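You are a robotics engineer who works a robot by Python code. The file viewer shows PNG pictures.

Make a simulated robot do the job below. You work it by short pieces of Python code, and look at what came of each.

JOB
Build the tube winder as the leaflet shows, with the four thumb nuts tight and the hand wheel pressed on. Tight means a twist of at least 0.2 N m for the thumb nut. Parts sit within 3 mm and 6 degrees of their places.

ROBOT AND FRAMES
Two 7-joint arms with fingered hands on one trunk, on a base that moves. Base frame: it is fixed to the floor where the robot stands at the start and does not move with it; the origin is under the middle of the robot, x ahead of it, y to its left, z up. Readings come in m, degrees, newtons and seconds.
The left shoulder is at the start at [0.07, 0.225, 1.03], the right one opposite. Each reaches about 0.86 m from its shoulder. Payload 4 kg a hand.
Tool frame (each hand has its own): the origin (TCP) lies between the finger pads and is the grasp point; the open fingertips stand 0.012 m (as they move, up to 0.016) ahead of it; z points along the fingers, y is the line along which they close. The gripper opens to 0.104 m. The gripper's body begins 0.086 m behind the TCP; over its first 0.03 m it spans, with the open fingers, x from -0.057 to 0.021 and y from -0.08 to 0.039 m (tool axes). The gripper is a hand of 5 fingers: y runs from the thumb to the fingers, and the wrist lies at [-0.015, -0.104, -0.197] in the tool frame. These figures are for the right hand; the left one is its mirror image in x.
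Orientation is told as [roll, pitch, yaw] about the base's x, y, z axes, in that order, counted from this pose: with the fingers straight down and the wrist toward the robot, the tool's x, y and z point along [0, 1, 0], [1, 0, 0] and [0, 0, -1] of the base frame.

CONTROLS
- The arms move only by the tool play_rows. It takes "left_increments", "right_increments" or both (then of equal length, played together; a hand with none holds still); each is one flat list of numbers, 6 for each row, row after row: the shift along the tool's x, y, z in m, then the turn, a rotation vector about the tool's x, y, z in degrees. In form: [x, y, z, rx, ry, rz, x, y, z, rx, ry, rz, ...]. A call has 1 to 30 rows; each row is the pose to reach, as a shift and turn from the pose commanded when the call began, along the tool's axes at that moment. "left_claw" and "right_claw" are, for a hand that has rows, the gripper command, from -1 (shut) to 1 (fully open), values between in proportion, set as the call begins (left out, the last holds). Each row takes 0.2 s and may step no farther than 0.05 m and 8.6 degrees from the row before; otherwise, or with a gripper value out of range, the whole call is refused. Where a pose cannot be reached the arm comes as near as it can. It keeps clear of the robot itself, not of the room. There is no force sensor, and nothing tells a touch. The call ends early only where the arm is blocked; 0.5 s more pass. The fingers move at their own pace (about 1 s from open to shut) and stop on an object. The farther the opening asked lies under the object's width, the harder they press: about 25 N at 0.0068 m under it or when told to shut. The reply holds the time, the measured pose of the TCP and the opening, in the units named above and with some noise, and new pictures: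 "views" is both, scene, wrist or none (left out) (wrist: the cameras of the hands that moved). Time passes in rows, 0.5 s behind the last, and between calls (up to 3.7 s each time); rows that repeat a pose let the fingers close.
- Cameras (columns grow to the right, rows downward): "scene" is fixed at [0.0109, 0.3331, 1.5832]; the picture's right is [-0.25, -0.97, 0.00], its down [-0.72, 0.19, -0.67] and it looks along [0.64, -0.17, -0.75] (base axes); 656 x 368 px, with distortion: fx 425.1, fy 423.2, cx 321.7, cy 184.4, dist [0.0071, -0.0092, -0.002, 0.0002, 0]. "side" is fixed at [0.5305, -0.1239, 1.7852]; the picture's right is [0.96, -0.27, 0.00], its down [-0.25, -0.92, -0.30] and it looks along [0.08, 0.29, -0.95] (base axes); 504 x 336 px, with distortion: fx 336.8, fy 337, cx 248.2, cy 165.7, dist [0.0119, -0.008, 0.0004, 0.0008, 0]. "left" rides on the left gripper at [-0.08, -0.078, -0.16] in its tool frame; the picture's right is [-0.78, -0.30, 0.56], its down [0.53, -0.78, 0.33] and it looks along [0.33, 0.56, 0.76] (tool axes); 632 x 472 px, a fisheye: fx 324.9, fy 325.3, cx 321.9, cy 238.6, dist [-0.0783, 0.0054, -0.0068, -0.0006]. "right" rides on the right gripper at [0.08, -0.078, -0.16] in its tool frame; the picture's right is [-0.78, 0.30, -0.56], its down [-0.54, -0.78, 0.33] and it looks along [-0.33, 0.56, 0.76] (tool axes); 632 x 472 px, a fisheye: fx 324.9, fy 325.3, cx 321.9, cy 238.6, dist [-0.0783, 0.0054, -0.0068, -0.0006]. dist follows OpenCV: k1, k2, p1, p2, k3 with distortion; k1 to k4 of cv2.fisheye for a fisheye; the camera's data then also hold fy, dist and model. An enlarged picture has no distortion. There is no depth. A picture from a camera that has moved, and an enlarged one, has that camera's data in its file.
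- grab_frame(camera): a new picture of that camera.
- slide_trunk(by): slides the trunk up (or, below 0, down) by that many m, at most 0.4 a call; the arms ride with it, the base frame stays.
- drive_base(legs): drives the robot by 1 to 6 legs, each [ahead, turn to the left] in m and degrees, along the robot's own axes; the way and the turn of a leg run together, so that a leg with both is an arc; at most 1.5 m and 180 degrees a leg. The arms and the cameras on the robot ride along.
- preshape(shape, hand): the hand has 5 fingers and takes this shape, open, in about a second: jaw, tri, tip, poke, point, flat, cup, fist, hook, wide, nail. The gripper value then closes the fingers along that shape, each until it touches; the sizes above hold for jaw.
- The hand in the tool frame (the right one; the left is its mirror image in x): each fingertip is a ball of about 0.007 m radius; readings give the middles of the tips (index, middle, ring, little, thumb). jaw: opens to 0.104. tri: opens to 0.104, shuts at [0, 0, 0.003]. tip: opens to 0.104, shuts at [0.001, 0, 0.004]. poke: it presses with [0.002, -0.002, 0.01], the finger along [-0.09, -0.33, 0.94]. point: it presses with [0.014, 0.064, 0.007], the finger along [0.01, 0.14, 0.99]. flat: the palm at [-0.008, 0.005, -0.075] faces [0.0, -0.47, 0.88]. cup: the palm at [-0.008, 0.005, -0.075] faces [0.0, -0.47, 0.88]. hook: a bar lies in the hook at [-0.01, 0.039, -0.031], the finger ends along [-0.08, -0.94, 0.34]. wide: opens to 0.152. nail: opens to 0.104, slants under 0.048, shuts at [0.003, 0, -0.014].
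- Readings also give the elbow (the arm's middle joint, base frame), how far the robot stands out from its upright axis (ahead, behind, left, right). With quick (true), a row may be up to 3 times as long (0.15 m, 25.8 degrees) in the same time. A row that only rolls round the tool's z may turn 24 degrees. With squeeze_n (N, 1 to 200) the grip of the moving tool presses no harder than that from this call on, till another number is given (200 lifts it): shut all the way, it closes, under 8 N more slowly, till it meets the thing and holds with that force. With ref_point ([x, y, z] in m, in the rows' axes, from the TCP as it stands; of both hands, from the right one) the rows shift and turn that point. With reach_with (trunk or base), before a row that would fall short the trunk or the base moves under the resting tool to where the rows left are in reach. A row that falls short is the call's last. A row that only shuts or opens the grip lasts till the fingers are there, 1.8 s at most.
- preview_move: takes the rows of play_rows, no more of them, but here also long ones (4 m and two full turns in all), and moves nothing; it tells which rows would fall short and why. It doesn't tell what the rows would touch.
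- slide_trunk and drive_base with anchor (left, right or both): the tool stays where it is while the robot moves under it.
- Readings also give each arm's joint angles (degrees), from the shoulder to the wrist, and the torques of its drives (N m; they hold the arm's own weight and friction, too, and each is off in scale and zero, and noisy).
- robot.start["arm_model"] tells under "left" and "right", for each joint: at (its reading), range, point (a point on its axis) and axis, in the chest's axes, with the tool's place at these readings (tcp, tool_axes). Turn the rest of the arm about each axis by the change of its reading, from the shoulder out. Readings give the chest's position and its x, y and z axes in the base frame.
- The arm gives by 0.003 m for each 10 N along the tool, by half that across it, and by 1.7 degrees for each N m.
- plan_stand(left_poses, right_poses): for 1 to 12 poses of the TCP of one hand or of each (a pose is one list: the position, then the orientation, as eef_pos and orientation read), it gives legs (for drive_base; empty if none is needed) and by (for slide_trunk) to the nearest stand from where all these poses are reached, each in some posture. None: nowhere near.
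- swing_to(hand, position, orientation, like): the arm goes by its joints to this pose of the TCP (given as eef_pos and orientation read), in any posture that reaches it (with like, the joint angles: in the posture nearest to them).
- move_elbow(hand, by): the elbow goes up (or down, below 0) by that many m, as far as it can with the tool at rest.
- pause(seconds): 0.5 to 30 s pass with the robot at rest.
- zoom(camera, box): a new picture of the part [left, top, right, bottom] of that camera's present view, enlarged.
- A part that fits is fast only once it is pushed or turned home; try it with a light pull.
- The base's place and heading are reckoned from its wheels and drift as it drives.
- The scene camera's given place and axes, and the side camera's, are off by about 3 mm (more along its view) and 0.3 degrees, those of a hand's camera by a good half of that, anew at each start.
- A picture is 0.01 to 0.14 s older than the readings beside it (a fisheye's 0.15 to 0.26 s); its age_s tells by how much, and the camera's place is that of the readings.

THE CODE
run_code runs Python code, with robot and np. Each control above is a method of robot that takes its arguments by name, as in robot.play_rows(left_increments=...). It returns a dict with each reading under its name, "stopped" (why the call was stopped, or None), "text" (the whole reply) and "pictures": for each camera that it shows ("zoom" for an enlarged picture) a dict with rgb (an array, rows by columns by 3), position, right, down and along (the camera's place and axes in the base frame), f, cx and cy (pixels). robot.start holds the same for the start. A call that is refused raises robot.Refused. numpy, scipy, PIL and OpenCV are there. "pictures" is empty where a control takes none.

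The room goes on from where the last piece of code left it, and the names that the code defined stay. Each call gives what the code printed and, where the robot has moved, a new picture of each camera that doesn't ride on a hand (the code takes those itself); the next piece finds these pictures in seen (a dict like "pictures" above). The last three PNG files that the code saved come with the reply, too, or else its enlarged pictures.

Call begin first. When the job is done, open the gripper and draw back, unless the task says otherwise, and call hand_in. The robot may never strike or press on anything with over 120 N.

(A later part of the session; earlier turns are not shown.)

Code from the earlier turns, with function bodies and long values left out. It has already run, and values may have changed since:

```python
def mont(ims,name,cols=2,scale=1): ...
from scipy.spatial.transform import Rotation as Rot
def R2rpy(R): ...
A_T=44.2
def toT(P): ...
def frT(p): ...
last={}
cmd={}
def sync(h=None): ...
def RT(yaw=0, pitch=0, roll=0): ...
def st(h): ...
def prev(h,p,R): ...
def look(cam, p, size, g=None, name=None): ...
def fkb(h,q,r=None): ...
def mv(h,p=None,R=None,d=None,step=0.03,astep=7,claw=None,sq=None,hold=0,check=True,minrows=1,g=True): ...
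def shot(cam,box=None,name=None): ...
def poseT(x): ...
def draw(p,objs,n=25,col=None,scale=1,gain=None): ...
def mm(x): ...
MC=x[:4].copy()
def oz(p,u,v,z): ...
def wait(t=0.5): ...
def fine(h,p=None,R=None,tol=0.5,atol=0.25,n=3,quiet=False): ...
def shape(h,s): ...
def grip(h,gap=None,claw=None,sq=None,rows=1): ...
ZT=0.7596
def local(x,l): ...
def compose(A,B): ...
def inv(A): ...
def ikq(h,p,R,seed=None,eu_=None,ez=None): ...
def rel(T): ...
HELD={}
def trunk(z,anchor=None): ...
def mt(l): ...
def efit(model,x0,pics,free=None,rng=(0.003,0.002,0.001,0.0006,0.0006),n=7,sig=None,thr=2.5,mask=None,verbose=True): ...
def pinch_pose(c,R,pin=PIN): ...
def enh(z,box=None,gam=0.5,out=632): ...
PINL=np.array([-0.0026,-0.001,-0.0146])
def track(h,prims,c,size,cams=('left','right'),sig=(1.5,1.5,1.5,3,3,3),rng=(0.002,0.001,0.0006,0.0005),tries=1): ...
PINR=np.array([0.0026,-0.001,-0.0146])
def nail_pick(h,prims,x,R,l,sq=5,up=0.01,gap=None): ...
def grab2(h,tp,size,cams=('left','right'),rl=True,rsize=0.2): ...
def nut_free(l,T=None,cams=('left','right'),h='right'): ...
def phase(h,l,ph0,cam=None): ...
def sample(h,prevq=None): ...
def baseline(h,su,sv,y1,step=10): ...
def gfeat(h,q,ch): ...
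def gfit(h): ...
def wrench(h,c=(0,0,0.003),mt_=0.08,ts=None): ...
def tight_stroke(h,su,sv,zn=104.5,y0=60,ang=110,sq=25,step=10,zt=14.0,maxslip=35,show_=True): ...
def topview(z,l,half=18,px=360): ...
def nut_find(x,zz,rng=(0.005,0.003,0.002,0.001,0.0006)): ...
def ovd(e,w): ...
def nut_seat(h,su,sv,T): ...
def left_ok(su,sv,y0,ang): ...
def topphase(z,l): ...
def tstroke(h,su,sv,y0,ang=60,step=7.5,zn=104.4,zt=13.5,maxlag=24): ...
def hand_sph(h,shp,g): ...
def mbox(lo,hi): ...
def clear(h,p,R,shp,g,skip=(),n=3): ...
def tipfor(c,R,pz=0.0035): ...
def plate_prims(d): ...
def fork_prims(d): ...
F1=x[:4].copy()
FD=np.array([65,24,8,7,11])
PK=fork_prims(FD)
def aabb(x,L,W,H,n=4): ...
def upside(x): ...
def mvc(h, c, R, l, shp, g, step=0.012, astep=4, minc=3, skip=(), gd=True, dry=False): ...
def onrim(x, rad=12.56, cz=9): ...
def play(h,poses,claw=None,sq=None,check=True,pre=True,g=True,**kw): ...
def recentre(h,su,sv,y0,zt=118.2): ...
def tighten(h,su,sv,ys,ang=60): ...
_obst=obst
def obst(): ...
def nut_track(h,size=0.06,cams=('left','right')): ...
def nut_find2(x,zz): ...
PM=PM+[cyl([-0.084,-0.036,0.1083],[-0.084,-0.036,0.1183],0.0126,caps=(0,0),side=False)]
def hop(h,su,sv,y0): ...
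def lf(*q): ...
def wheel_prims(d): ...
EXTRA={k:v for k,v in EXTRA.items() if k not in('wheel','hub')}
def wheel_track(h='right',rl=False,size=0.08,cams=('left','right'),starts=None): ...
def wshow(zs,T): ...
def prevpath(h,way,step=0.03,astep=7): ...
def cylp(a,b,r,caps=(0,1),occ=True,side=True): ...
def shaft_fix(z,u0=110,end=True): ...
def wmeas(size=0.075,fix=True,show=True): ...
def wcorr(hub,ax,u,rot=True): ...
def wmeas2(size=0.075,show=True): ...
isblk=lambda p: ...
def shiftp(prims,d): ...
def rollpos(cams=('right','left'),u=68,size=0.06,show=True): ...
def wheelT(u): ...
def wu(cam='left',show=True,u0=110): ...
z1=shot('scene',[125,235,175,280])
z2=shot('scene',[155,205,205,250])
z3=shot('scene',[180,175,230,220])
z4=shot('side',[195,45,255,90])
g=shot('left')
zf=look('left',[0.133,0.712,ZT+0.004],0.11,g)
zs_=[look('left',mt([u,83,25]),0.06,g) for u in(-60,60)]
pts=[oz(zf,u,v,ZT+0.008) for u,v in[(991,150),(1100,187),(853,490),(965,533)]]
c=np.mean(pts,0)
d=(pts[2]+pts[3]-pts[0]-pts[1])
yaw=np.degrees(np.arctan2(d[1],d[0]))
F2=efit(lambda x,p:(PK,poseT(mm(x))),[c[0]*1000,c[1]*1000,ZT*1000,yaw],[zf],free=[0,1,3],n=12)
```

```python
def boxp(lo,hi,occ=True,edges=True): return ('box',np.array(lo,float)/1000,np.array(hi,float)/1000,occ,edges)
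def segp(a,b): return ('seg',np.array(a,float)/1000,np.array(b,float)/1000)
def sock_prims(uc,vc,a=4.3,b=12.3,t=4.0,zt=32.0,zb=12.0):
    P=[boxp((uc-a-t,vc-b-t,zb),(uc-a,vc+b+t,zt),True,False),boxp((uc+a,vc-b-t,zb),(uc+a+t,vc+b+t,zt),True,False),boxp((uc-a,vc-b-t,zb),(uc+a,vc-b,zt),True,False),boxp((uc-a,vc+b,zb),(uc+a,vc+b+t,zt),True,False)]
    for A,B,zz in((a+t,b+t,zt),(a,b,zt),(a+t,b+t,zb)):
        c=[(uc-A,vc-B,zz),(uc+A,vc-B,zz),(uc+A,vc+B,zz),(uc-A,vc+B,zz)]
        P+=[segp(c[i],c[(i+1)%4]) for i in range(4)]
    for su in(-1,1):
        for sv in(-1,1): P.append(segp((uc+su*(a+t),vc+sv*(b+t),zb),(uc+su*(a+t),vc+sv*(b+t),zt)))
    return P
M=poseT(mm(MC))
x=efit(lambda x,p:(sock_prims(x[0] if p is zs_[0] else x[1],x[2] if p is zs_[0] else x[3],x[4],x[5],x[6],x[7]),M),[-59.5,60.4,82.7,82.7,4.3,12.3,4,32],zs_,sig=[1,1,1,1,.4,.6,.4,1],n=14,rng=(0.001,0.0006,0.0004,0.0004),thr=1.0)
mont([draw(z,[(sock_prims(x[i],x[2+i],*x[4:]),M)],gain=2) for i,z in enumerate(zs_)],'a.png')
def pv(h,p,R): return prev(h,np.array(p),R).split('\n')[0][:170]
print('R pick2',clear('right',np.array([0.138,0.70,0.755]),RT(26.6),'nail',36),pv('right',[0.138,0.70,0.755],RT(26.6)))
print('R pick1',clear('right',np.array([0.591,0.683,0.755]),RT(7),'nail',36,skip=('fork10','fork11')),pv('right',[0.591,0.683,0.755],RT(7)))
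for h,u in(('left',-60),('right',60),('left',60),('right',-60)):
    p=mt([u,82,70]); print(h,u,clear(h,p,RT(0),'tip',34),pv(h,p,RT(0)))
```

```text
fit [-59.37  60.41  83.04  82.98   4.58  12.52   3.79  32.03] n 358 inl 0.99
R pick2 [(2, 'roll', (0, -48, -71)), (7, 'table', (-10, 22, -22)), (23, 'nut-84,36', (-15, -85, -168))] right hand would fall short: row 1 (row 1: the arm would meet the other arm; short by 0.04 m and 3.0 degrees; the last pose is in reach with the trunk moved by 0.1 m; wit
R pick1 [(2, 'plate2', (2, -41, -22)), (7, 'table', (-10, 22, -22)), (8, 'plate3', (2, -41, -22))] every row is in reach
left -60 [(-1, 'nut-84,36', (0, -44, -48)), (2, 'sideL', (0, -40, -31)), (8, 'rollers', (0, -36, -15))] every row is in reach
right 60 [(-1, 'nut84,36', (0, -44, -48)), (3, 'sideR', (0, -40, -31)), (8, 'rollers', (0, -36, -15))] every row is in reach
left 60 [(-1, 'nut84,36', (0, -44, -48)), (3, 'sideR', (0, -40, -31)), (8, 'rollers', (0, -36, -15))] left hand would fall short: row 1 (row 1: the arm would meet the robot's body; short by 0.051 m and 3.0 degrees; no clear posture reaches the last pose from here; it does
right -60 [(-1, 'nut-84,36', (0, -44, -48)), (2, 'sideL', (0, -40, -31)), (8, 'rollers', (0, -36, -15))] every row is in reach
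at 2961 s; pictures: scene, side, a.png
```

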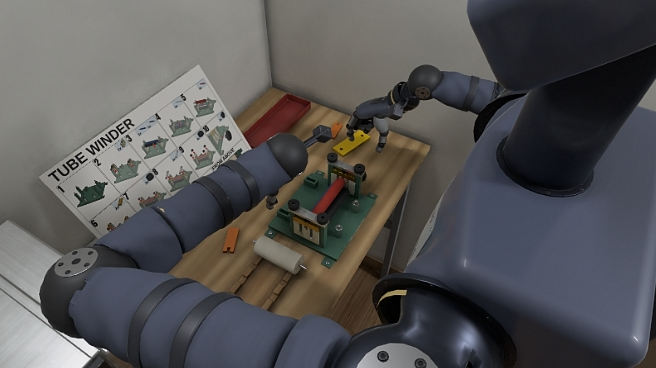

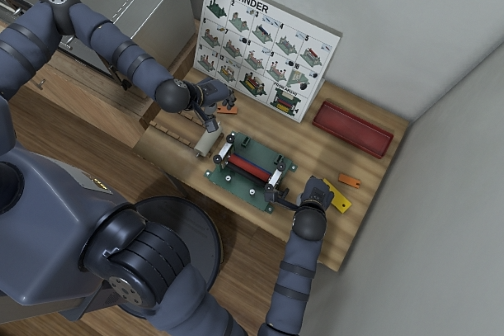

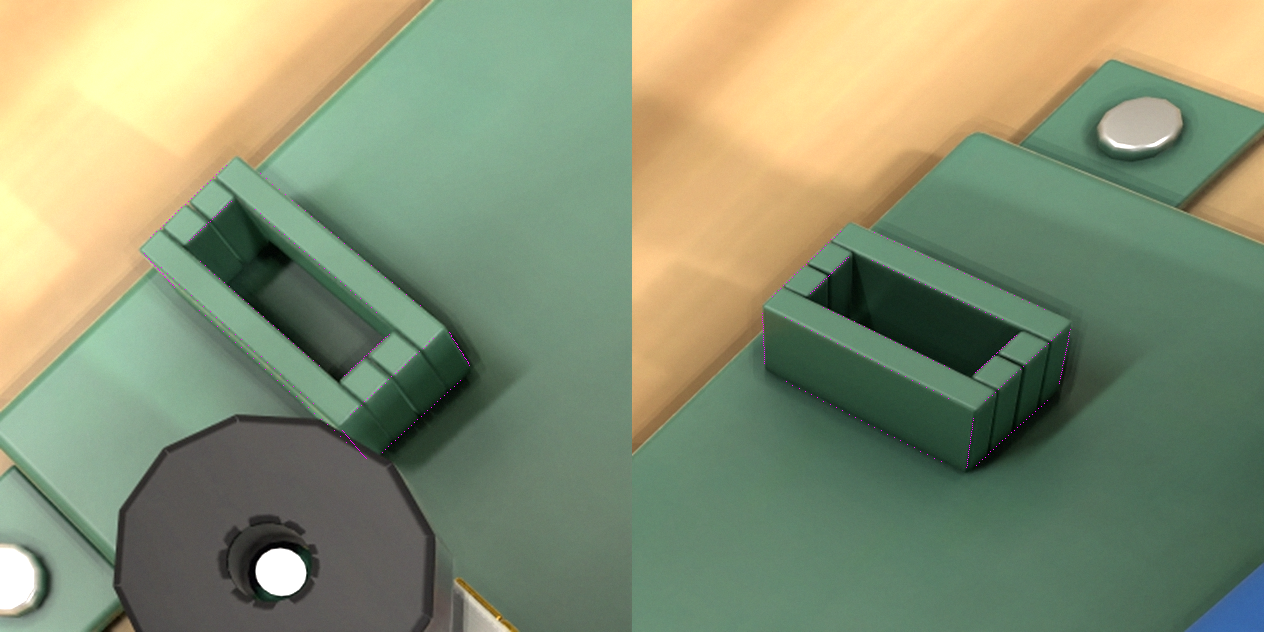

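```python
SK={-1:(-60.0,82.8),1:(60.0,82.8)}
PSK={s:sock_prims(*SK[s],4.55,12.55,3.8,32.0) for s in(-1,1)}
print([(j['range']) for j in robot.start['arm_model']['left']['joints']] if 'joints' in robot.start['arm_model']['left'] else robot.start['arm_model']['left'])
def mutual(pR,RR,sR,gR,pL,RL,sL,gL):
    A=hand_sph('right',sR,gR); B=hand_sph('left',sL,gL); XA=frT(pR)+A[:,:3]@RR.T; XB=frT(pL)+B[:,:3]@RL.T
    D=np.linalg.norm(XA[:,None]-XB[None],axis=2)-A[:,3][:,None]-B[:,3][None]; i,j=np.unravel_index(D.argmin(),D.shape)
    return round(D[i,j]*1000),tuple((A[i,:3]*1000).astype(int).tolist()),tuple((B[j,:3]*1000).astype(int).tolist())
def hand_poses(c,psi,tilt,giver,lean=10,xg=-8,xr=23):
    # c: table point of fork centre; tilt: elevation of notch end; returns giver pose, receiver pose
    s=1 if giver=='right' else -1
    Rg=RT(psi,0,s*tilt); a=Rg[:,0]*s; pin=PINR if giver=='right' else PINL
    n=-Rg[:,2]; pg=frT(c)+a*xg/1000+n*0.0046-Rg@pin
    Rr=RT(psi,0,s*(tilt-90+lean)); pr=frT(c)+a*xr/1000-Rr@np.array([0,0,0.0035])
    return (toT(pg),Rg),(toT(pr),Rr)
for c in ([0.16,0.69,0.83],[0.20,0.70,0.83],[0.24,0.70,0.83],[0.20,0.69,0.86]):
  for giver in('right','left'):
    (pg,Rg),(pr,Rr)=hand_poses(np.array(c),0,45,giver); rec='left' if giver=='right' else 'right'
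    m=mutual(pg,Rg,'nail',24,pr,Rr,'tip',36) if giver=='right' else mutual(pr,Rr,'tip',36,pg,Rg,'nail',24)
    print(c,giver,m,clear(giver,pg,Rg,'nail',34,n=1),clear(rec,pr,Rr,'tip',36,n=1))
```

```text
{'at': [62.42, 38.81, -28.41, 117.89, 50.87, -115.16, 43.31], 'range': [[-66.0, 170.0], [-23.0, 147.0], [-147.0, 147.0], [2.0, 144.0], [-164.0, 164.0], [-115.0, 115.0], [-172.0, 172.0]], 'point': [[0.0698, 0.155, 0.0001], [0.0698, 0.225, 0.0001], [0.1382, 0.2871, -0.0356], [0.3112, 0.4244, -0.1061], [0.3565, 0.3705, -0.0335], [0.4135, 0.2396, 0.1216], [0.4466, 0.2396, 0.0777]], 'axis': [[0.0, -1.0, 0.0], [0.4629, 0.0, 0.8864], [-0.6907, -0.6268, 0.3607], [0.2685, -0.6854, -0.6769], [-0.2703, 0.6209, -0.7358], [-0.5477, -0.7277, -0.4128], [-0.6017, -0.0002, 0.7987]], 'slides': [False, False, False, False, False, False, False], 'tcp': [0.5179, 0.2246, -0.0756], 'tool_axes': [[-0.0001, 1.0, 0.0001], [1.0, 0.0001, -0.0001], [-0.0001, 0.0001, -1.0]]}
[0.16, 0.69, 0.83] right (14, (3, 27, -15), (0, 25, 3)) [(9, 'roll', (2, -40, -22))] [(30, 'roll', (0, -25, 3))]
[0.16, 0.69, 0.83] left (14, (0, 25, 3), (-3, 27, -15)) [(8, 'roll', (-2, -40, -22))] [(31, 'roll', (0, -25, 3))]
[0.2, 0.7, 0.83] right (14, (3, 27, -15), (0, 25, 3)) [(27, 'nut84,36', (-15, -104, -197))] [(38, 'roll', (0, -31, -6))]
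[0.2, 0.7, 0.83] left (14, (0, 25, 3), (-3, 27, -15)) [(20, 'roll', (-1, -43, -38))] [(51, 'nut-84,36', (0, -47, -66))]
[0.24, 0.7, 0.83] right (14, (3, 27, -15), (0, 25, 3)) [(12, 'nut84,36', (-15, -85, -168))] [(53, 'nut-84,36', (0, -45, -48))]
[0.24, 0.7, 0.83] left (14, (0, 25, 3), (-3, 27, -15)) [(37, 'roll', (0, -48, -71))] [(52, 'nut84,36', (-40, -62, -128))]
[0.2, 0.69, 0.86] right (14, (3, 27, -15), (0, 25, 3)) [(38, 'nut-84,36', (0, -48, -71))] [(58, 'roll', (0, -25, 3))]
[0.2, 0.69, 0.86] left (14, (0, 25, 3), (-3, 27, -15)) [(39, 'roll', (-2, -40, -22))] [(51, 'nut-84,36', (0, -41, -31))]
at 2961 s; pictures: none, as the robot has not moved
```

```python
CH=np.array([0.21,0.695,0.84])
for psi in (0,-15):
  for giver in('right','left'):
    (pg,Rg),(pr,Rr)=hand_poses(CH,psi,45,giver); rec='left' if giver=='right' else 'right'
    print(psi,giver,clear(giver,pg,Rg,'nail',34,n=1),clear(rec,pr,Rr,'tip',36,n=1))
    ikq(giver,pg,Rg); ikq(rec,pr,Rr)
for h,s in(('left',-1),('right',1)):
    R=RT(0,0,-10*s); p=mt([60*s,82.8,68])-toT(R@[0,0,0.0035]); print(h,clear(h,p,R,'tip',24,n=2),clear(h,p,R,'tip',34,n=2)); ikq(h,p,R)
for p,o in [((0.02,0.64,0.88),(0,0,-35)),((0.0,0.62,0.90),(0,0,-35)),((0.03,0.66,0.88),(0,0,-35))]:
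    print(p,prevpath('left',[(p,RT(*o))]),clear('left',np.array(p),RT(*o),'tri',37,n=1),mutual([0.138,0.70,0.755],RT(26.6),'nail',36,p,RT(*o),'tri',37),mutual([0.138,0.70,0.80],RT(26.6),'nail',36,p,RT(*o),'tri',37)); ikq('left',np.array(p),RT(*o))
```

```text
0 right [(30, 'nut84,36', (-15, -94, -182))] [(47, 'roll', (0, -31, -6))]
ik [  9.  15.  -8.  95.  51. -56.  16.] err 0.0 elbow [0.4  0.29 0.91]
ik [ 59.  21. -90.  94.  20. -48. 108.] err 0.0 elbow [-0.23  0.51  1.07]
0 left [(29, 'roll', (-1, -43, -38))] [(51, 'nut-84,36', (0, -45, -48))]
ik [ 48.  19. -83.  87.  11. -35. 109.] err 0.0 elbow [-0.22  0.47  1.02]
ik [ 11.  18. -10. 103.  41. -65.  24.] err 0.0 elbow [0.41 0.3  0.92]
-15 right [(24, 'nut-84,36', (0, -50, -88))] [(48, 'roll', (0, -25, 3))]
ik [  2.   8.  -6. 102.  31. -52.  31.] err 0.0 elbow [0.36 0.25 0.9 ]
ik [ 65.  22. -93.  88.  39. -32.  85.] err 0.0 elbow [-0.23  0.52  1.09]
-15 left [(27, 'roll', (-2, -40, -22))] [(39, 'nut-84,36', (0, -45, -48))]
ik [ 58.  20. -93.  80.  39. -18.  86.] err 0.0 elbow [-0.22  0.5   1.06]
ik [  6.  11.  -8. 110.  22. -65.  38.] err 0.0 elbow [0.37 0.27 0.91]
left [(7, 'nut-84,36', (0, -35, -31)), (8, 'sideL', (0, -31, -15))] [(7, 'nut-84,36', (0, -40, -31)), (7, 'sideL', (0, -36, -15))]
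ik [  70.  -14. -105.   73.   37.  -88.   96.] err 0.0 elbow [-0.03  0.52  1.11]
right [(7, 'nut84,36', (0, -35, -31)), (8, 'sideR', (0, -31, -15))] [(7, 'nut84,36', (0, -40, -31)), (8, 'sideR', (0, -36, -15))]
ik [  3.  29. -15. 118.   7. -80.  20.] err 0.0 elbow [0.47 0.25 0.94]
(0.02, 0.64, 0.88) (6, 'every row is in reach', [('fore', 'oven', array([-0.181,  0.507,  1.1  ]))]) [(-10, 'oven', (15, -104, -197))] (56, (80, -78, -160), (0, -31, -6)) (76, (80, -78, -160), (0, -41, -31))
ik [ 59.  53. -91. 118.  20. -40. 106.] err 0.0 elbow [-0.38  0.42  1.11]
(0.0, 0.62, 0.9) (6, 'every row is in reach', [('wrist', 'oven', array([-0.125,  0.516,  1.053]))]) [(-9, 'oven', (15, -85, -168))] (67, (80, -78, -160), (0, -25, 3)) (84, (80, -78, -160), (0, -31, -6))
ik [ 61.  59. -93. 125.  21. -40. 106.] err 0.0 elbow [-0.4   0.4   1.13]
(0.03, 0.66, 0.88) (6, 'every row is in reach', [('fore', 'oven', array([-0.174,  0.517,  1.1  ]))]) [(-8, 'oven', (15, -104, -197))] (52, (80, -78, -160), (0, -37, -15)) (65, (4, 20, -92), (-8, 25, 3))
ik [ 60.  50. -91. 115.  23. -40. 104.] err 0.0 elbow [-0.37  0.43  1.11]
at 2961 s; pictures: scene, side
```

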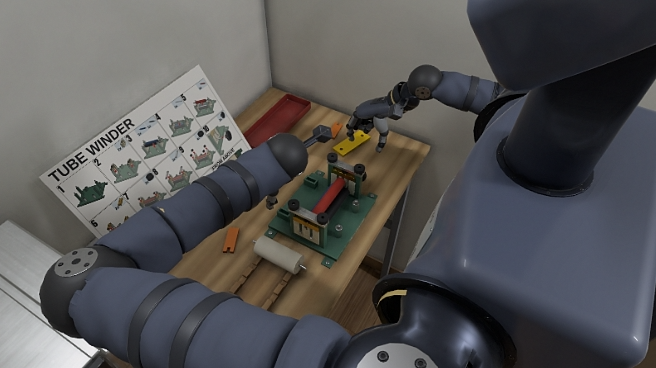

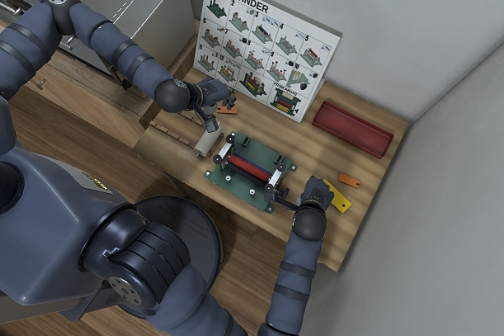

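```python
trunk(1.28); sync()
print(prevpath('left',[((0.02,0.53,0.95),RT(-30,0,0))]))
mvc('left',[0.02,0.53,0.95],RT(-30,0,0),[0,0,0],'tri',37,step=0.03,astep=7); print(st('left'))
shape('right','nail'); grip('right',gap=0.036,rows=4)
R=RT(26.6); print(prevpath('right',[((0.44,0.66,0.93),RT(5)),((0.28,0.70,0.90),RT(20)),((0.145,0.705,0.83),R),((0.145,0.705,0.755),R)]))
```

```text
trunk 1.2827 [] None
(6, 'every row is in reach', [])
l T=[0.0215 0.5337 0.9485] o=[  0.3  -0.1 -29.9] dev=[ 1.5  3.7 -1.5] [0.2 0.2 0.1] gap=0.0371 q=[78.1, 42.9, -110.6, 136.8, 24.8, -68.4, 81.6] elb=[-0.34  0.48  1.23]
nail 0.0953 [[-0.0003, 0.0534, 0.0039], [-0.0096, -0.0031, -0.0469], [-0.0244, -0.0072, -0.0549], [-0.0373, -0.0092, -0.0626], [-0.0002, -0.0584, 0.0016]] []
gap 0.036 [[0.0019, 0.0246, -0.0125], [-0.0093, -0.0051, -0.0463], [-0.0244, -0.0072, -0.0549], [-0.036, -0.008, -0.0628], [0.0014, -0.026, -0.0151]]
(20, 'every row is in reach', [])
at 2969 s; pictures: scene, side
```

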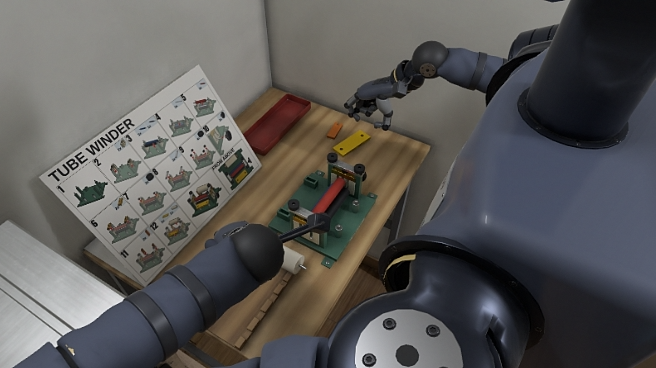

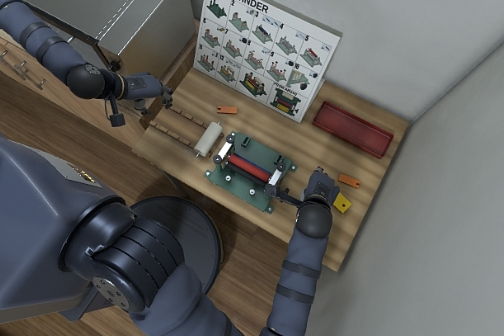

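```python
O0=[0,0,0]
mvc('right',[0.44,0.66,0.93],RT(5),O0,'nail',36,step=0.035,astep=7)
mvc('right',[0.28,0.70,0.90],RT(20),O0,'nail',36,step=0.035,astep=7)
EXTRA['roll_shaft']=([0.139,0.62,0.79],[0.148,0.641,0.798])
_obst0=_obst
def _obst():
    O=_obst0(); O['roll']=([0.120,0.517,ZT],[0.167,0.623,0.818]); return O
mvc('right',[0.145,0.705,0.80],RT(26.6),O0,'nail',36,step=0.025,astep=7); fine('right'); print(st('right'))
zs,tool=grab2('right',[0.1354,0.6998,ZT+0.004],0.10,rl=False)
F2r=efit(lambda x,p:(PK,poseT(mm(x))),F2,[zs[1]],free=[0,1,3],n=12); F2l=efit(lambda x,p:(PK,poseT(mm(x))),F2,[zs[0]],free=[0,1,3],n=12); F2b=efit(lambda x,p:(PK,poseT(mm(x))),F2,zs,free=[0,1,2,3],n=12)
mont([draw(z,[(PK,poseT(mm(F2b)))]) for z in zs],'a.png')
```

```text
elbow [0.557 0.167 1.071] [] None
fine r [0.145 0.705 0.8  ] [-1.   1.3 -1.1] [ 0.21  0.02 -0.14]
r T=[0.1437 0.7062 0.7984] o=[ 0.  -0.2 26.5] dev=[-1.3  1.2 -1.6] [ 0.2  0.1 -0.1] gap=0.036 q=[22.5, 12.2, -38.6, 84.3, 17.2, -58.2, 9.6] elb=[0.37 0.36 0.99]
fit [ 135.    699.4   759.6  -153.42] n 158 inl 0.97
fit [ 134.66  698.62  759.6  -153.55] n 173 inl 0.9
fit [ 135.    700.42  757.28 -153.45] n 319 inl 0.98
at 2982 s; pictures: scene, side, a.png
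```

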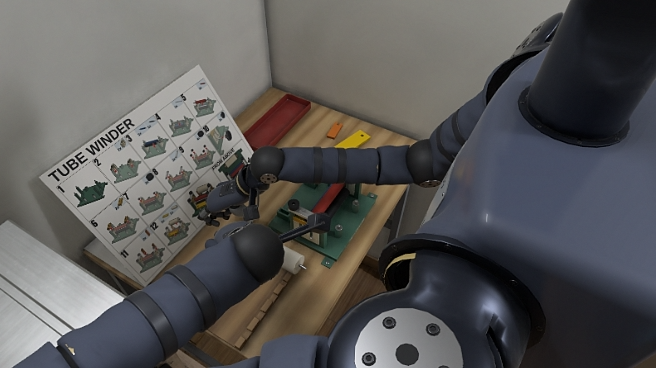

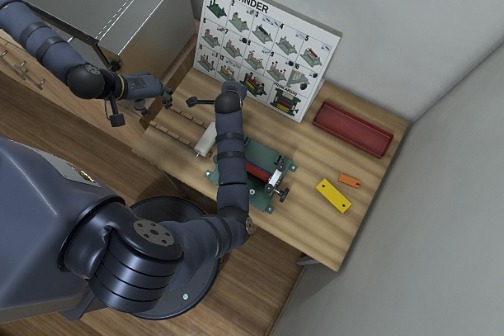

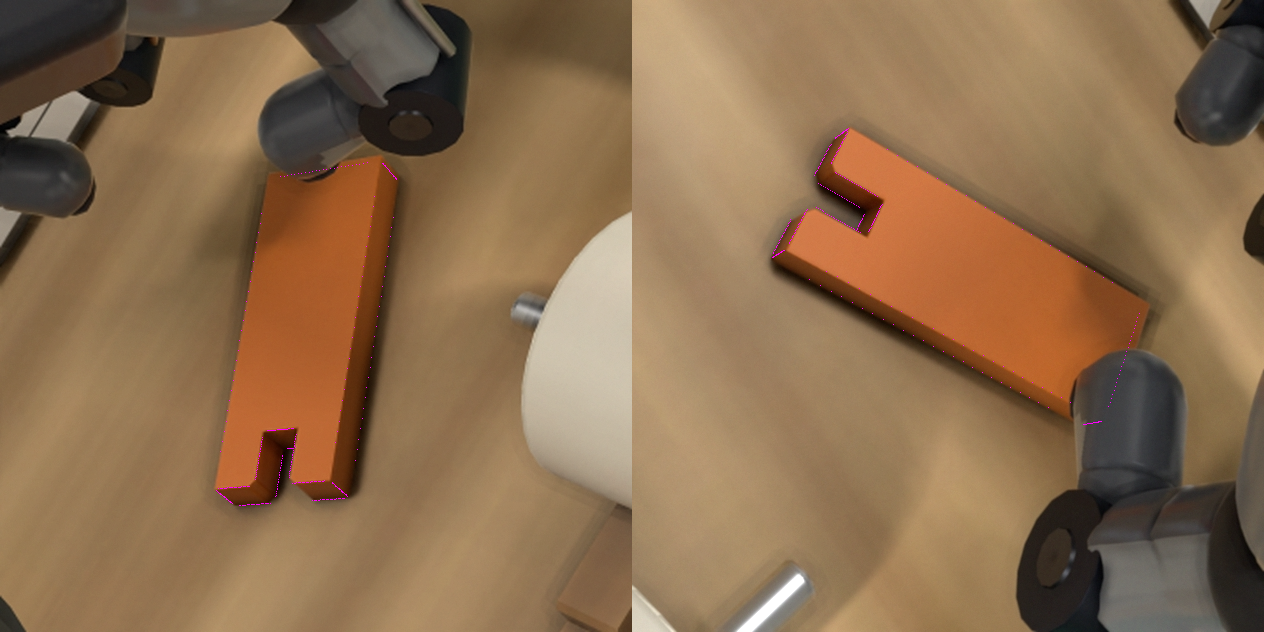

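```python
fn=[k for k,v in globals().items() if callable(v) and 'fork' in k]; print(fn)
def fork_model(L=65,W=24,t=8,nw=7,nd=11):
    h=L/2; w=W/2; n=nw/2
    P=[boxp((-h,-w,0),(h-nd,w,t),True,False),boxp((h-nd,n,0),(h,w,t),True,False),boxp((h-nd,-w,0),(h,-n,t),True,False)]
    for z in(0,t):
        P+=[segp((-h,-w,z),(0,-w,z)),segp((0,-w,z),(h,-w,z)),segp((-h,w,z),(0,w,z)),segp((0,w,z),(h,w,z)),segp((-h,-w,z),(-h,w,z)),segp((h,-w,z),(h,-n-1.5,z)),segp((h,w,z),(h,n+1.5,z)),segp((h-2,n,z),(h-nd,n,z)),segp((h-2,-n,z),(h-nd,-n,z)),segp((h-nd,-n,z),(h-nd,n,z))]
    P+=[segp((a*h,b*w,0),(a*h,b*w,t)) for a in(-1,1) for b in(-1,1)]
    return P
x=efit(lambda x,p:(fork_model(*x[6:]),poseT(mm([x[0] if p['cam']=='right' else x[2],x[1] if p['cam']=='right' else x[3],x[4],x[5]]))),[135,699.4,134.7,698.6,759.6,-153.4,65,24,8,7,11],zs,sig=[2,2,2,2,.5,2,2,1,.5,1,1],n=12,rng=(0.002,0.001,0.0006,0.0004))
FD=x[6:]; PK=fork_model(*FD); F2=np.array([x[0],x[1],ZT*1000,x[5]])
R=RT(F2[3]+180); print(clear('right',pinch_pose(local(F2,(-7,0,8.6)),R,PINR),R,'nail',36))
nail_pick('right',PK,F2,R,(-7,0,8.6),sq=6,up=0.012); print(last['right_finger_gap'],last['right_fingertips'])
T,zs=track('right',PK,(0,0,4),0.10); mont([draw(z,[(PK,T)]) for z in zs],'a.png')
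```

```text
['fork_prims']
fit [ 135.36  699.6   134.97  698.94  759.67 -153.37   65.81   23.85    7.74    7.13   10.99] n 412 inl 0.99
[(6, 'table', (-10, 22, -22)), (16, 'roll_shaft', (0, -47, -55)), (22, 'roll', (0, -48, -71))]
fine r [0.1435 0.7048 0.7696] [ 0.  -0.  -0.3] [-0.09 -0.13  0.15]
down [-1.7  0.4  1.1]
down [-1.8  0.1  0.2]
gap 0.0185 [[0.0023, 0.0159, -0.0129], [-0.0089, -0.0028, -0.0572], [-0.0247, -0.0058, -0.0635], [-0.0363, -0.0062, -0.0692], [0.0021, -0.0186, -0.0148]]
0.0184 [[0.0023, 0.0159, -0.0129], [-0.0094, -0.0027, -0.0576], [-0.0251, -0.0042, -0.066], [-0.0379, -0.006, -0.0717], [0.0036, -0.0181, -0.0149]]
[ 8.7 -0.5 -5.2] (array([134.8, 699.9, 770.8]), array([  -1.25,    0.64, -153.53])) {'n': 328, 'f': 0.97} 0.0184
at 2991 s; pictures: scene, side, a.png
```

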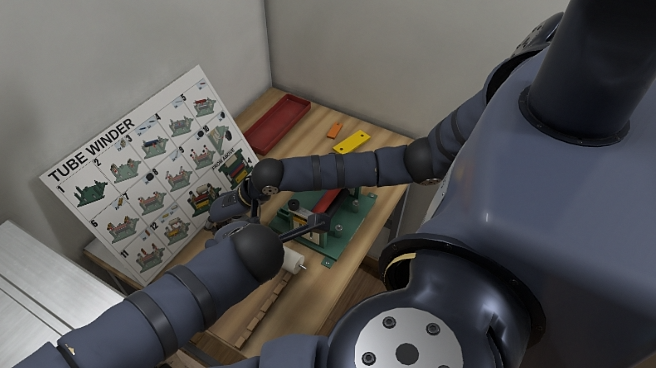

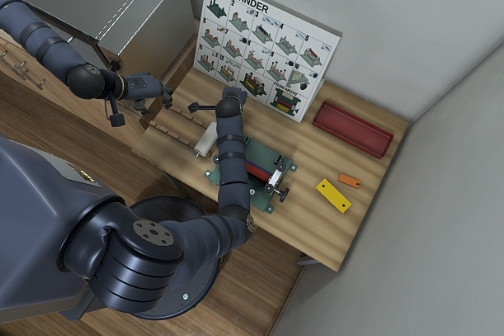

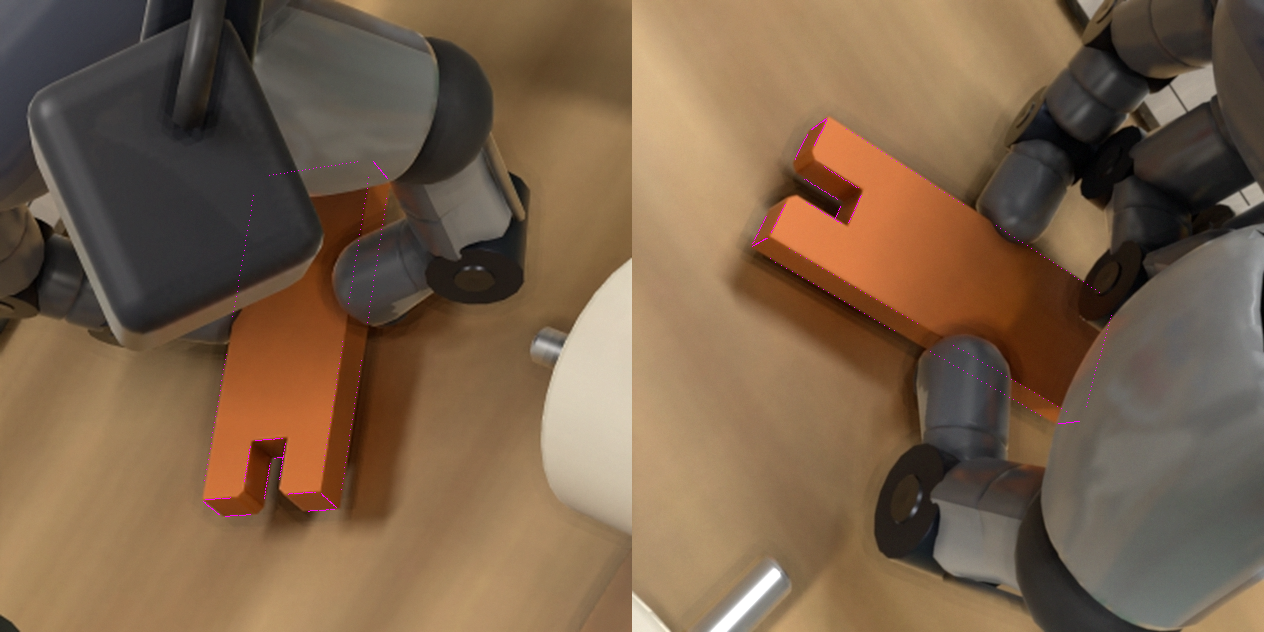

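```python
H=HELD['right']; lf=H[0]+H[1]@[0,0,0.004]; CH=np.array([0.215,0.70,0.835])
(pg,Rg),(pr,Rr)=hand_poses(CH,0,45,'right')
print(clear('right',pg,Rg,'nail',34),prevpath('right',[((0.16,0.705,0.82),RT(20,0,15)),(pg,Rg)]))
mvc('right',[0.14,0.703,0.80],RT(26.6),lf,'nail',20,step=0.006); print(last['right_finger_gap'])
mvc('right',[0.18,0.705,0.825],RT(12,0,22),lf,'nail',20,step=0.010,astep=4); print(last['right_finger_gap'])
mvc('right',CH,Rg,lf,'nail',20,step=0.010,astep=4); wait(); print(st('right'))
T,zs=track('right',PK,(0,0,4),0.10); mont([draw(z,[(PK,T)]) for z in zs],'a.png')
a=toT(T[1][:,0]); print(a,prevpath('left',[((0.10,0.62,0.93),RT(-10,0,-15)),(pr+a*0.04,Rr),(pr,Rr)]))
```

```text
[(24, 'nut84,36', (-15, -94, -182)), (38, 'sideR', (-15, -94, -182)), (40, 'sockL', (2, -40, -22))] (9, 'every row is in reach', [])
0.0184
0.0184
r T=[0.2143 0.7015 0.8223] o=[44.9  0.2  0.1] dev=[-0.4  0.8  0. ] [-0.2 -0.1  0.1] gap=0.0186 q=[10.9, 21.2, -18.8, 83.4, 60.9, -42.6, 11.6] elb=[0.43 0.29 0.98]
[ 8.6 -0.5 -5.7] (array([212.4, 700.6, 832.1]), array([   0.46,  -44.55, -178.41])) {'n': 317, 'f': 0.91} 0.0186
[-0.7124 -0.0197  0.7015] (11, 'every row is in reach', [('fore', 'oven', array([-0.11 ,  0.541,  1.096]))])
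at 2996 s; pictures: scene, side, a.png
```

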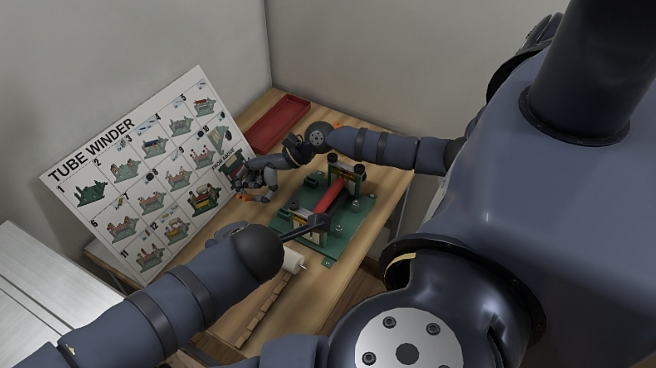

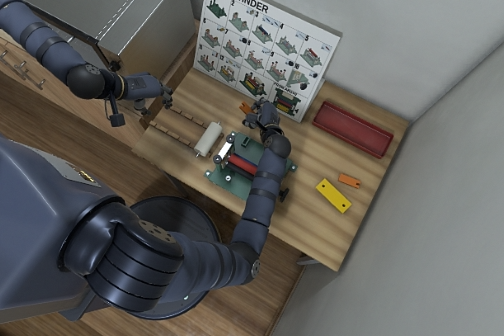

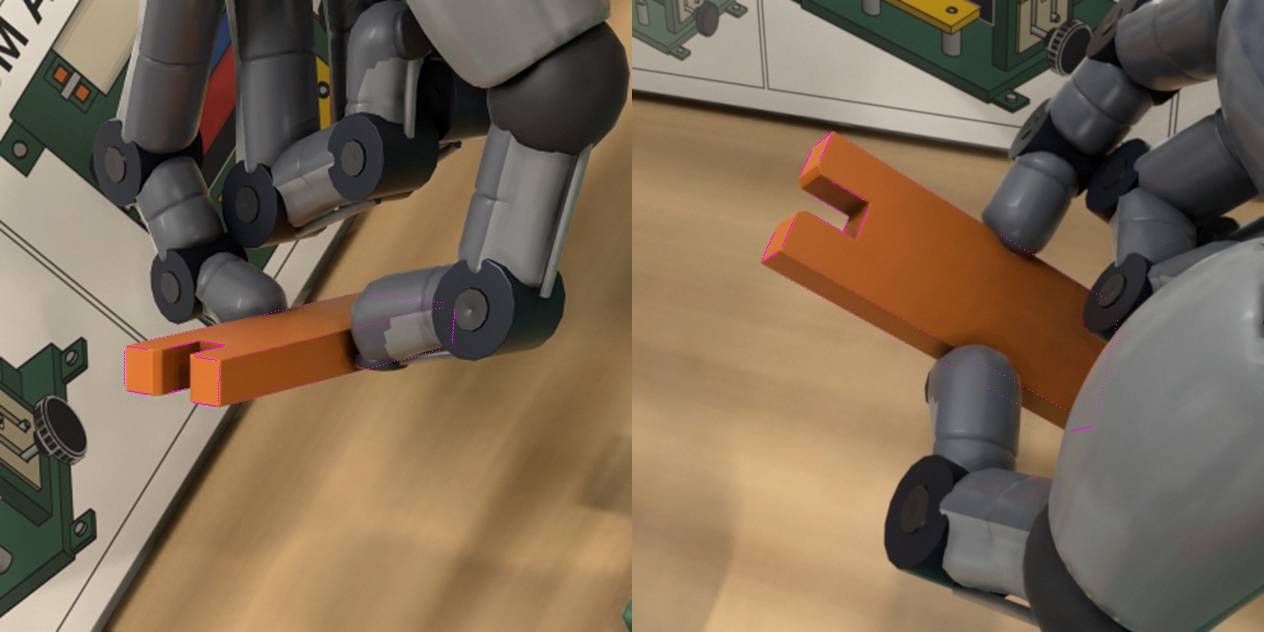

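```python
def recv_pose(T,rec,back=0.0,lean=10,xr=23.0):
    P,Rf=T; a=Rf[:,0]; y=Rf[:,1]*np.sign(toT(Rf[:,1])[1]); z=-a; R0=np.stack([np.cross(y,z),y,z],1)
    s=1 if rec=='left' else -1
    # roll by lean about tool y (same sense as RT roll)
    dR=RT(0,0,0).T@RT(0,0,s*lean); R=R0@dR
    c=P+Rf@np.array([xr/1000+back,0,FD[2]/2000]); return toT(c-R@np.array([0,0,0.0035])),R
shape('left','tip'); grip('left',gap=0.036,rows=4)
p,R=recv_pose(T,'left',0.035); o=R2rpy(R); o[2]-=A_T; print(p,o)
mvc('left',[0.10,0.62,0.93],RT(-10,0,-15),O0,'tip',36,step=0.03,astep=7)
mvc('left',p,R,O0,'tip',36,step=0.02,astep=6); fine('left'); print(st('left'))
T,zs=track('right',PK,(0,0,4),0.10); mont([draw(z,[(PK,T)]) for z in zs],'a.png'); print(last['left_fingertips'])
```

```text
tip 0.0994 [[-0.0013, 0.0548, 0.0033], [0.0088, -0.0038, -0.0435], [0.0254, -0.0073, -0.0544], [0.0359, -0.0072, -0.0625], [0.0001, -0.0579, 0.002]] []
gap 0.0353 [[-0.0004, 0.0243, 0.0039], [0.0086, -0.0039, -0.0472], [0.0254, -0.0073, -0.0544], [0.0359, -0.0072, -0.0625], [-0.0002, -0.0254, 0.0032]]
[0.1718 0.6995 0.8784] [-35.4516   0.3261   1.9061]
elbow [-0.275  0.525  1.22 ] [] None
elbow [-0.258  0.54   1.255] [] None
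elbow [-0.235  0.548  1.291] [] None
fine l [0.1718 0.6995 0.8784] [ 0.  -0.   0.1] [-0.25  0.25 -0.16]
l T=[0.1713 0.6995 0.8782] o=[-35.2   0.6   1.7] dev=[-0.5 -0.  -0.2] [-0.3  0.2 -0.2] gap=0.0353 q=[74.2, 17.9, -115.7, 90.8, 12.7, -39.3, 137.6] elb=[-0.21  0.54  1.19]
[ 7.8 -0.3 -4.4] (array([212. , 700.2, 830.2]), array([  -2.38,  -42.98, -176.83])) {'n': 267, 'f': 0.84} 0.0179
[[-0.0004, 0.0243, 0.0039], [0.0086, -0.0039, -0.0472], [0.0254, -0.0073, -0.0544], [0.0359, -0.0072, -0.0625], [-0.0002, -0.0254, 0.0032]]
at 3009 s; pictures: scene, side, a.png
```

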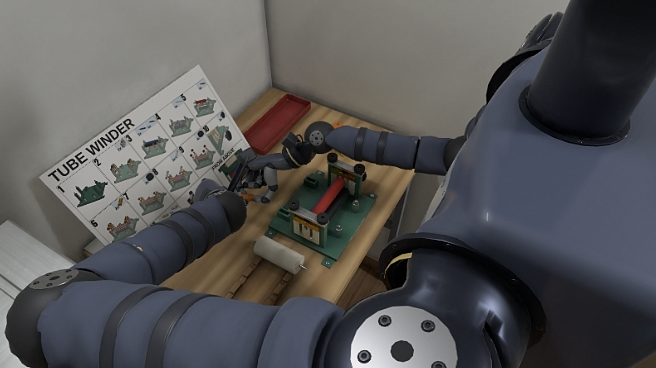

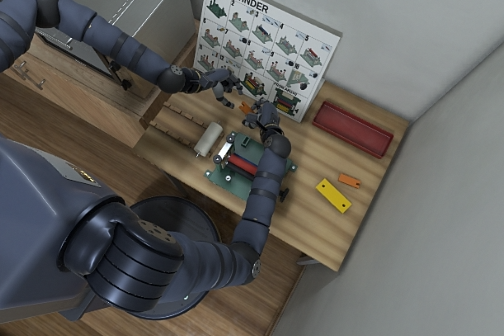

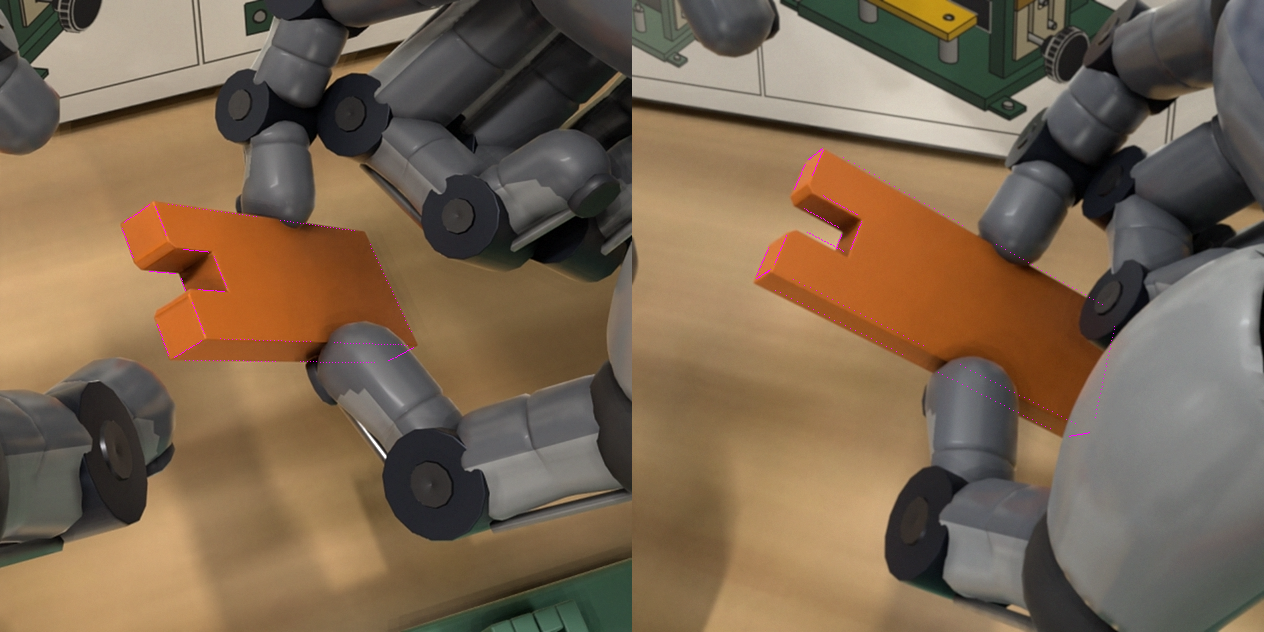

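```python
p,R=recv_pose(T,'left',0.0); mv('left',p=p,R=R,step=0.008)
T,zs=track('right',PK,(0,0,4),0.10); tl=[z for z in zs if z['cam']=='left'][0]['tool']; Hl=compose(inv(tl),T); e=(Hl[0]+Hl[1]@[0.023,0,FD[2]/2000])*1000; print('grip point in left tool',np.round(e,1),np.round(Hl[1][:,0],2))
mont([draw(z,[(PK,T)]) for z in zs],'a.png')
```

```text
elbow [-0.188  0.555  1.229] [] None
[ 8.9 -0.9 -5.7] (array([212.5, 699.7, 832.1]), array([ -0.31, -43.58, 179.75])) {'n': 353, 'f': 0.98} 0.0179
grip point in left tool [-1.8  1.4  2. ] [ 0.17  0.04 -0.99]
at 3012 s; pictures: scene, side, a.png
```

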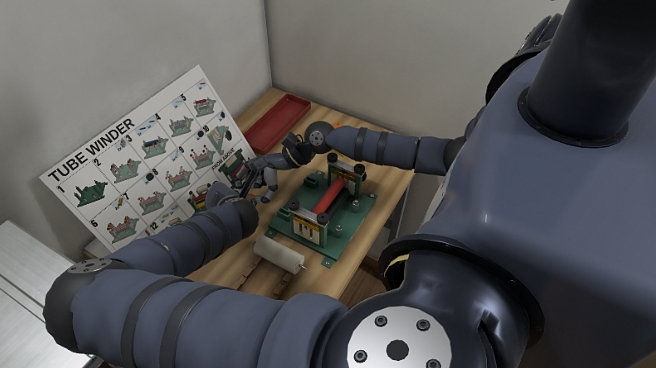

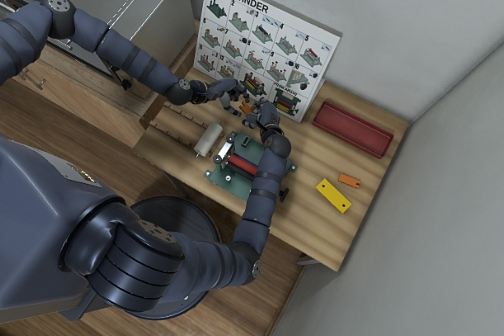

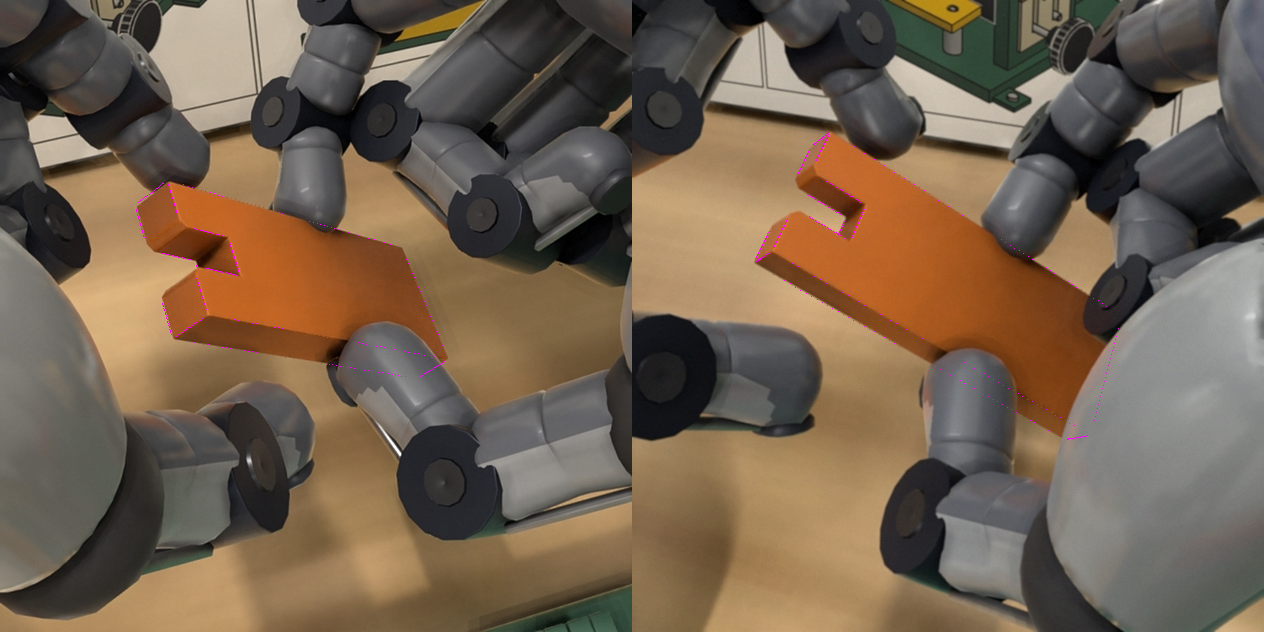

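```python
def recv_err(giver,rec,xr=23.0):
    T,zs=track(giver,PK,(0,0,4),0.10); tl=[z for z in zs if z['cam']==rec][0]['tool']; Hl=compose(inv(tl),T); e=(Hl[0]+Hl[1]@[xr/1000,0,FD[2]/2000])*1000
    print('grip point in tool',np.round(e,1),'axis',np.round(Hl[1][:,0],2),'width dir',np.round(Hl[1][:,1],2)); return e,Hl,T,zs
def tool_shift(h,d,rv=(0,0,0)):
    P,R=cmd[h]; return play(h,[(P+R@(np.array(d)/1000),R@Rot.from_rotvec(np.radians(rv)).as_matrix())],g=False)
w=Hl[1][:,1]*np.sign(Hl[1][1,1]); rv=np.degrees(np.cross([0,1,0],w)); print(rv)
tool_shift('left',[e[0]+0.2,e[1]+0.4,0],rv)
e,Hl,T,zs=recv_err('right','left')
if abs(e[0]+0.2)>0.8 or abs(e[1]+0.4)>1.0:
    tool_shift('left',[(e[0]+0.2)*0.8,(e[1]+0.4)*0.8,0]); e,Hl,T,zs=recv_err('right','left')
if abs(e[0])<1.3 and abs(e[1])<2:
    grip('left',claw=-1,sq=14,rows=4); e,Hl,T,zs=recv_err('right','left'); HELD['left']=Hl; print(last['left_finger_gap'],last['left_fingertips'])
mont([draw(z,[(PK,T)]) for z in zs],'a.png')
```

```text
[ 2.1959 -0.      0.9491]
Traceback (most recent call last):
  File "code20", line 5, in src
    a=[_src(h,c,k) for k in('cam','eef','fk')]; return np.mean([x[0] for x in a],0), orth(sum(x[1] for x in a))
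       ~~~~^^^^^^^
  File "code19", line 42, in src
    if kind=='fk': return fkb(h,c['g']['q'],c['r'])[:2]
                          ~~~^^^^^^^^^^^^^^^^^^^^^^
  File "code16", line 6, in fkb
    c,Rc=chest(r); P,R,pts,axs=fk(h,q,True)
                               ~~^^^^^^^^^^
  File "code5", line 13, in fk
    Ri=rv(a,q[i]-m['at'][i]); t=t+R@(p-Ri@p); R=R@Ri
TypeError: 'numpy.ndarray' object is not callable
at 3012 s; pictures: scene, side
```

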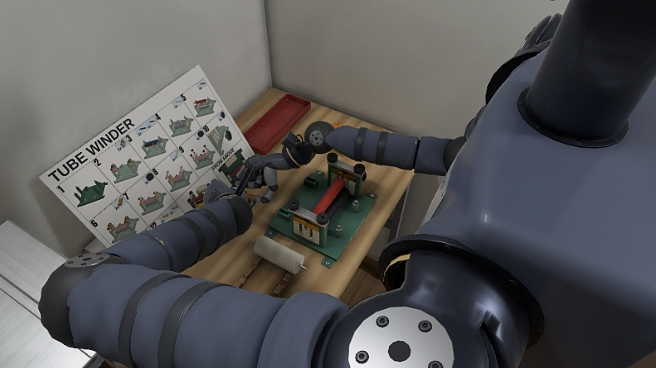

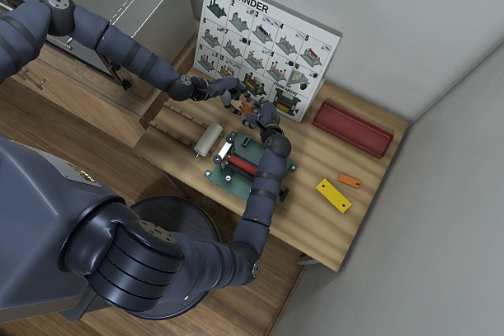

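```python
def rv(a,deg): a=np.array(a,float); return Rot.from_rotvec(a/np.linalg.norm(a)*np.radians(deg)).as_matrix()
print(np.round(toT(fkb('left',last['left_joint angles'])[0]),4),st('left'),np.round(p,4))
e,Hl,T,zs=recv_err('right','left')
if abs(e[0]+0.2)>0.8 or abs(e[1]+0.4)>1.0:
    tool_shift('left',[(e[0]+0.2)*0.8,(e[1]+0.4)*0.8,0]); e,Hl,T,zs=recv_err('right','left')
if abs(e[0])<1.3 and abs(e[1])<2:
    grip('left',claw=-1,sq=14,rows=4); e,Hl,T,zs=recv_err('right','left'); HELD['left']=Hl; print(last['left_finger_gap'],last['left_fingertips'])
mont([draw(z,[(PK,T)]) for z in zs],'a.png')
```

```text
[0.1975 0.7005 0.8531] l T=[0.1983 0.7012 0.8522] o=[-36.7  -0.3  -0.5] dev=[ 1.3  0.3 -0.2] [-0.3  0.3  0. ] gap=0.0353 q=[72.9, 12.6, -119.3, 83.8, 6.9, -34.8, 144.5] elb=[-0.18  0.54  1.18] [0.1958 0.6991 0.8515]
[ 9.  -0.5 -6. ] (array([212.7, 700.1, 832.3]), array([  0.46, -43.65, 179.08])) {'n': 252, 'f': 0.95} 0.0179
grip point in tool [ 0.5 -0.8  1.7] axis [ 0.17  0.01 -0.99] width dir [-0.01 -1.   -0.01]
gap 0.0214 [[-0.0008, 0.0164, 0.0037], [0.0088, -0.0041, -0.0558], [0.0255, -0.0072, -0.0624], [0.0363, -0.007, -0.0679], [0.0005, -0.0177, 0.0019]]
[ 8.9 -0.8 -5.6] (array([212.3, 699.4, 831.9]), array([ -0.15, -43.95, 178.97])) {'n': 255, 'f': 0.98} 0.0179
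grip point in tool [ 0.8 -1.6  1.9] axis [ 0.16  0.01 -0.99] width dir [ 0.01 -1.   -0.01]
0.0214 [[-0.0008, 0.0164, 0.0037], [0.0088, -0.0041, -0.0558], [0.0255, -0.0072, -0.0624], [0.0363, -0.007, -0.0679], [0.0005, -0.0177, 0.0019]]
at 3014 s; pictures: scene, side, a.png
```

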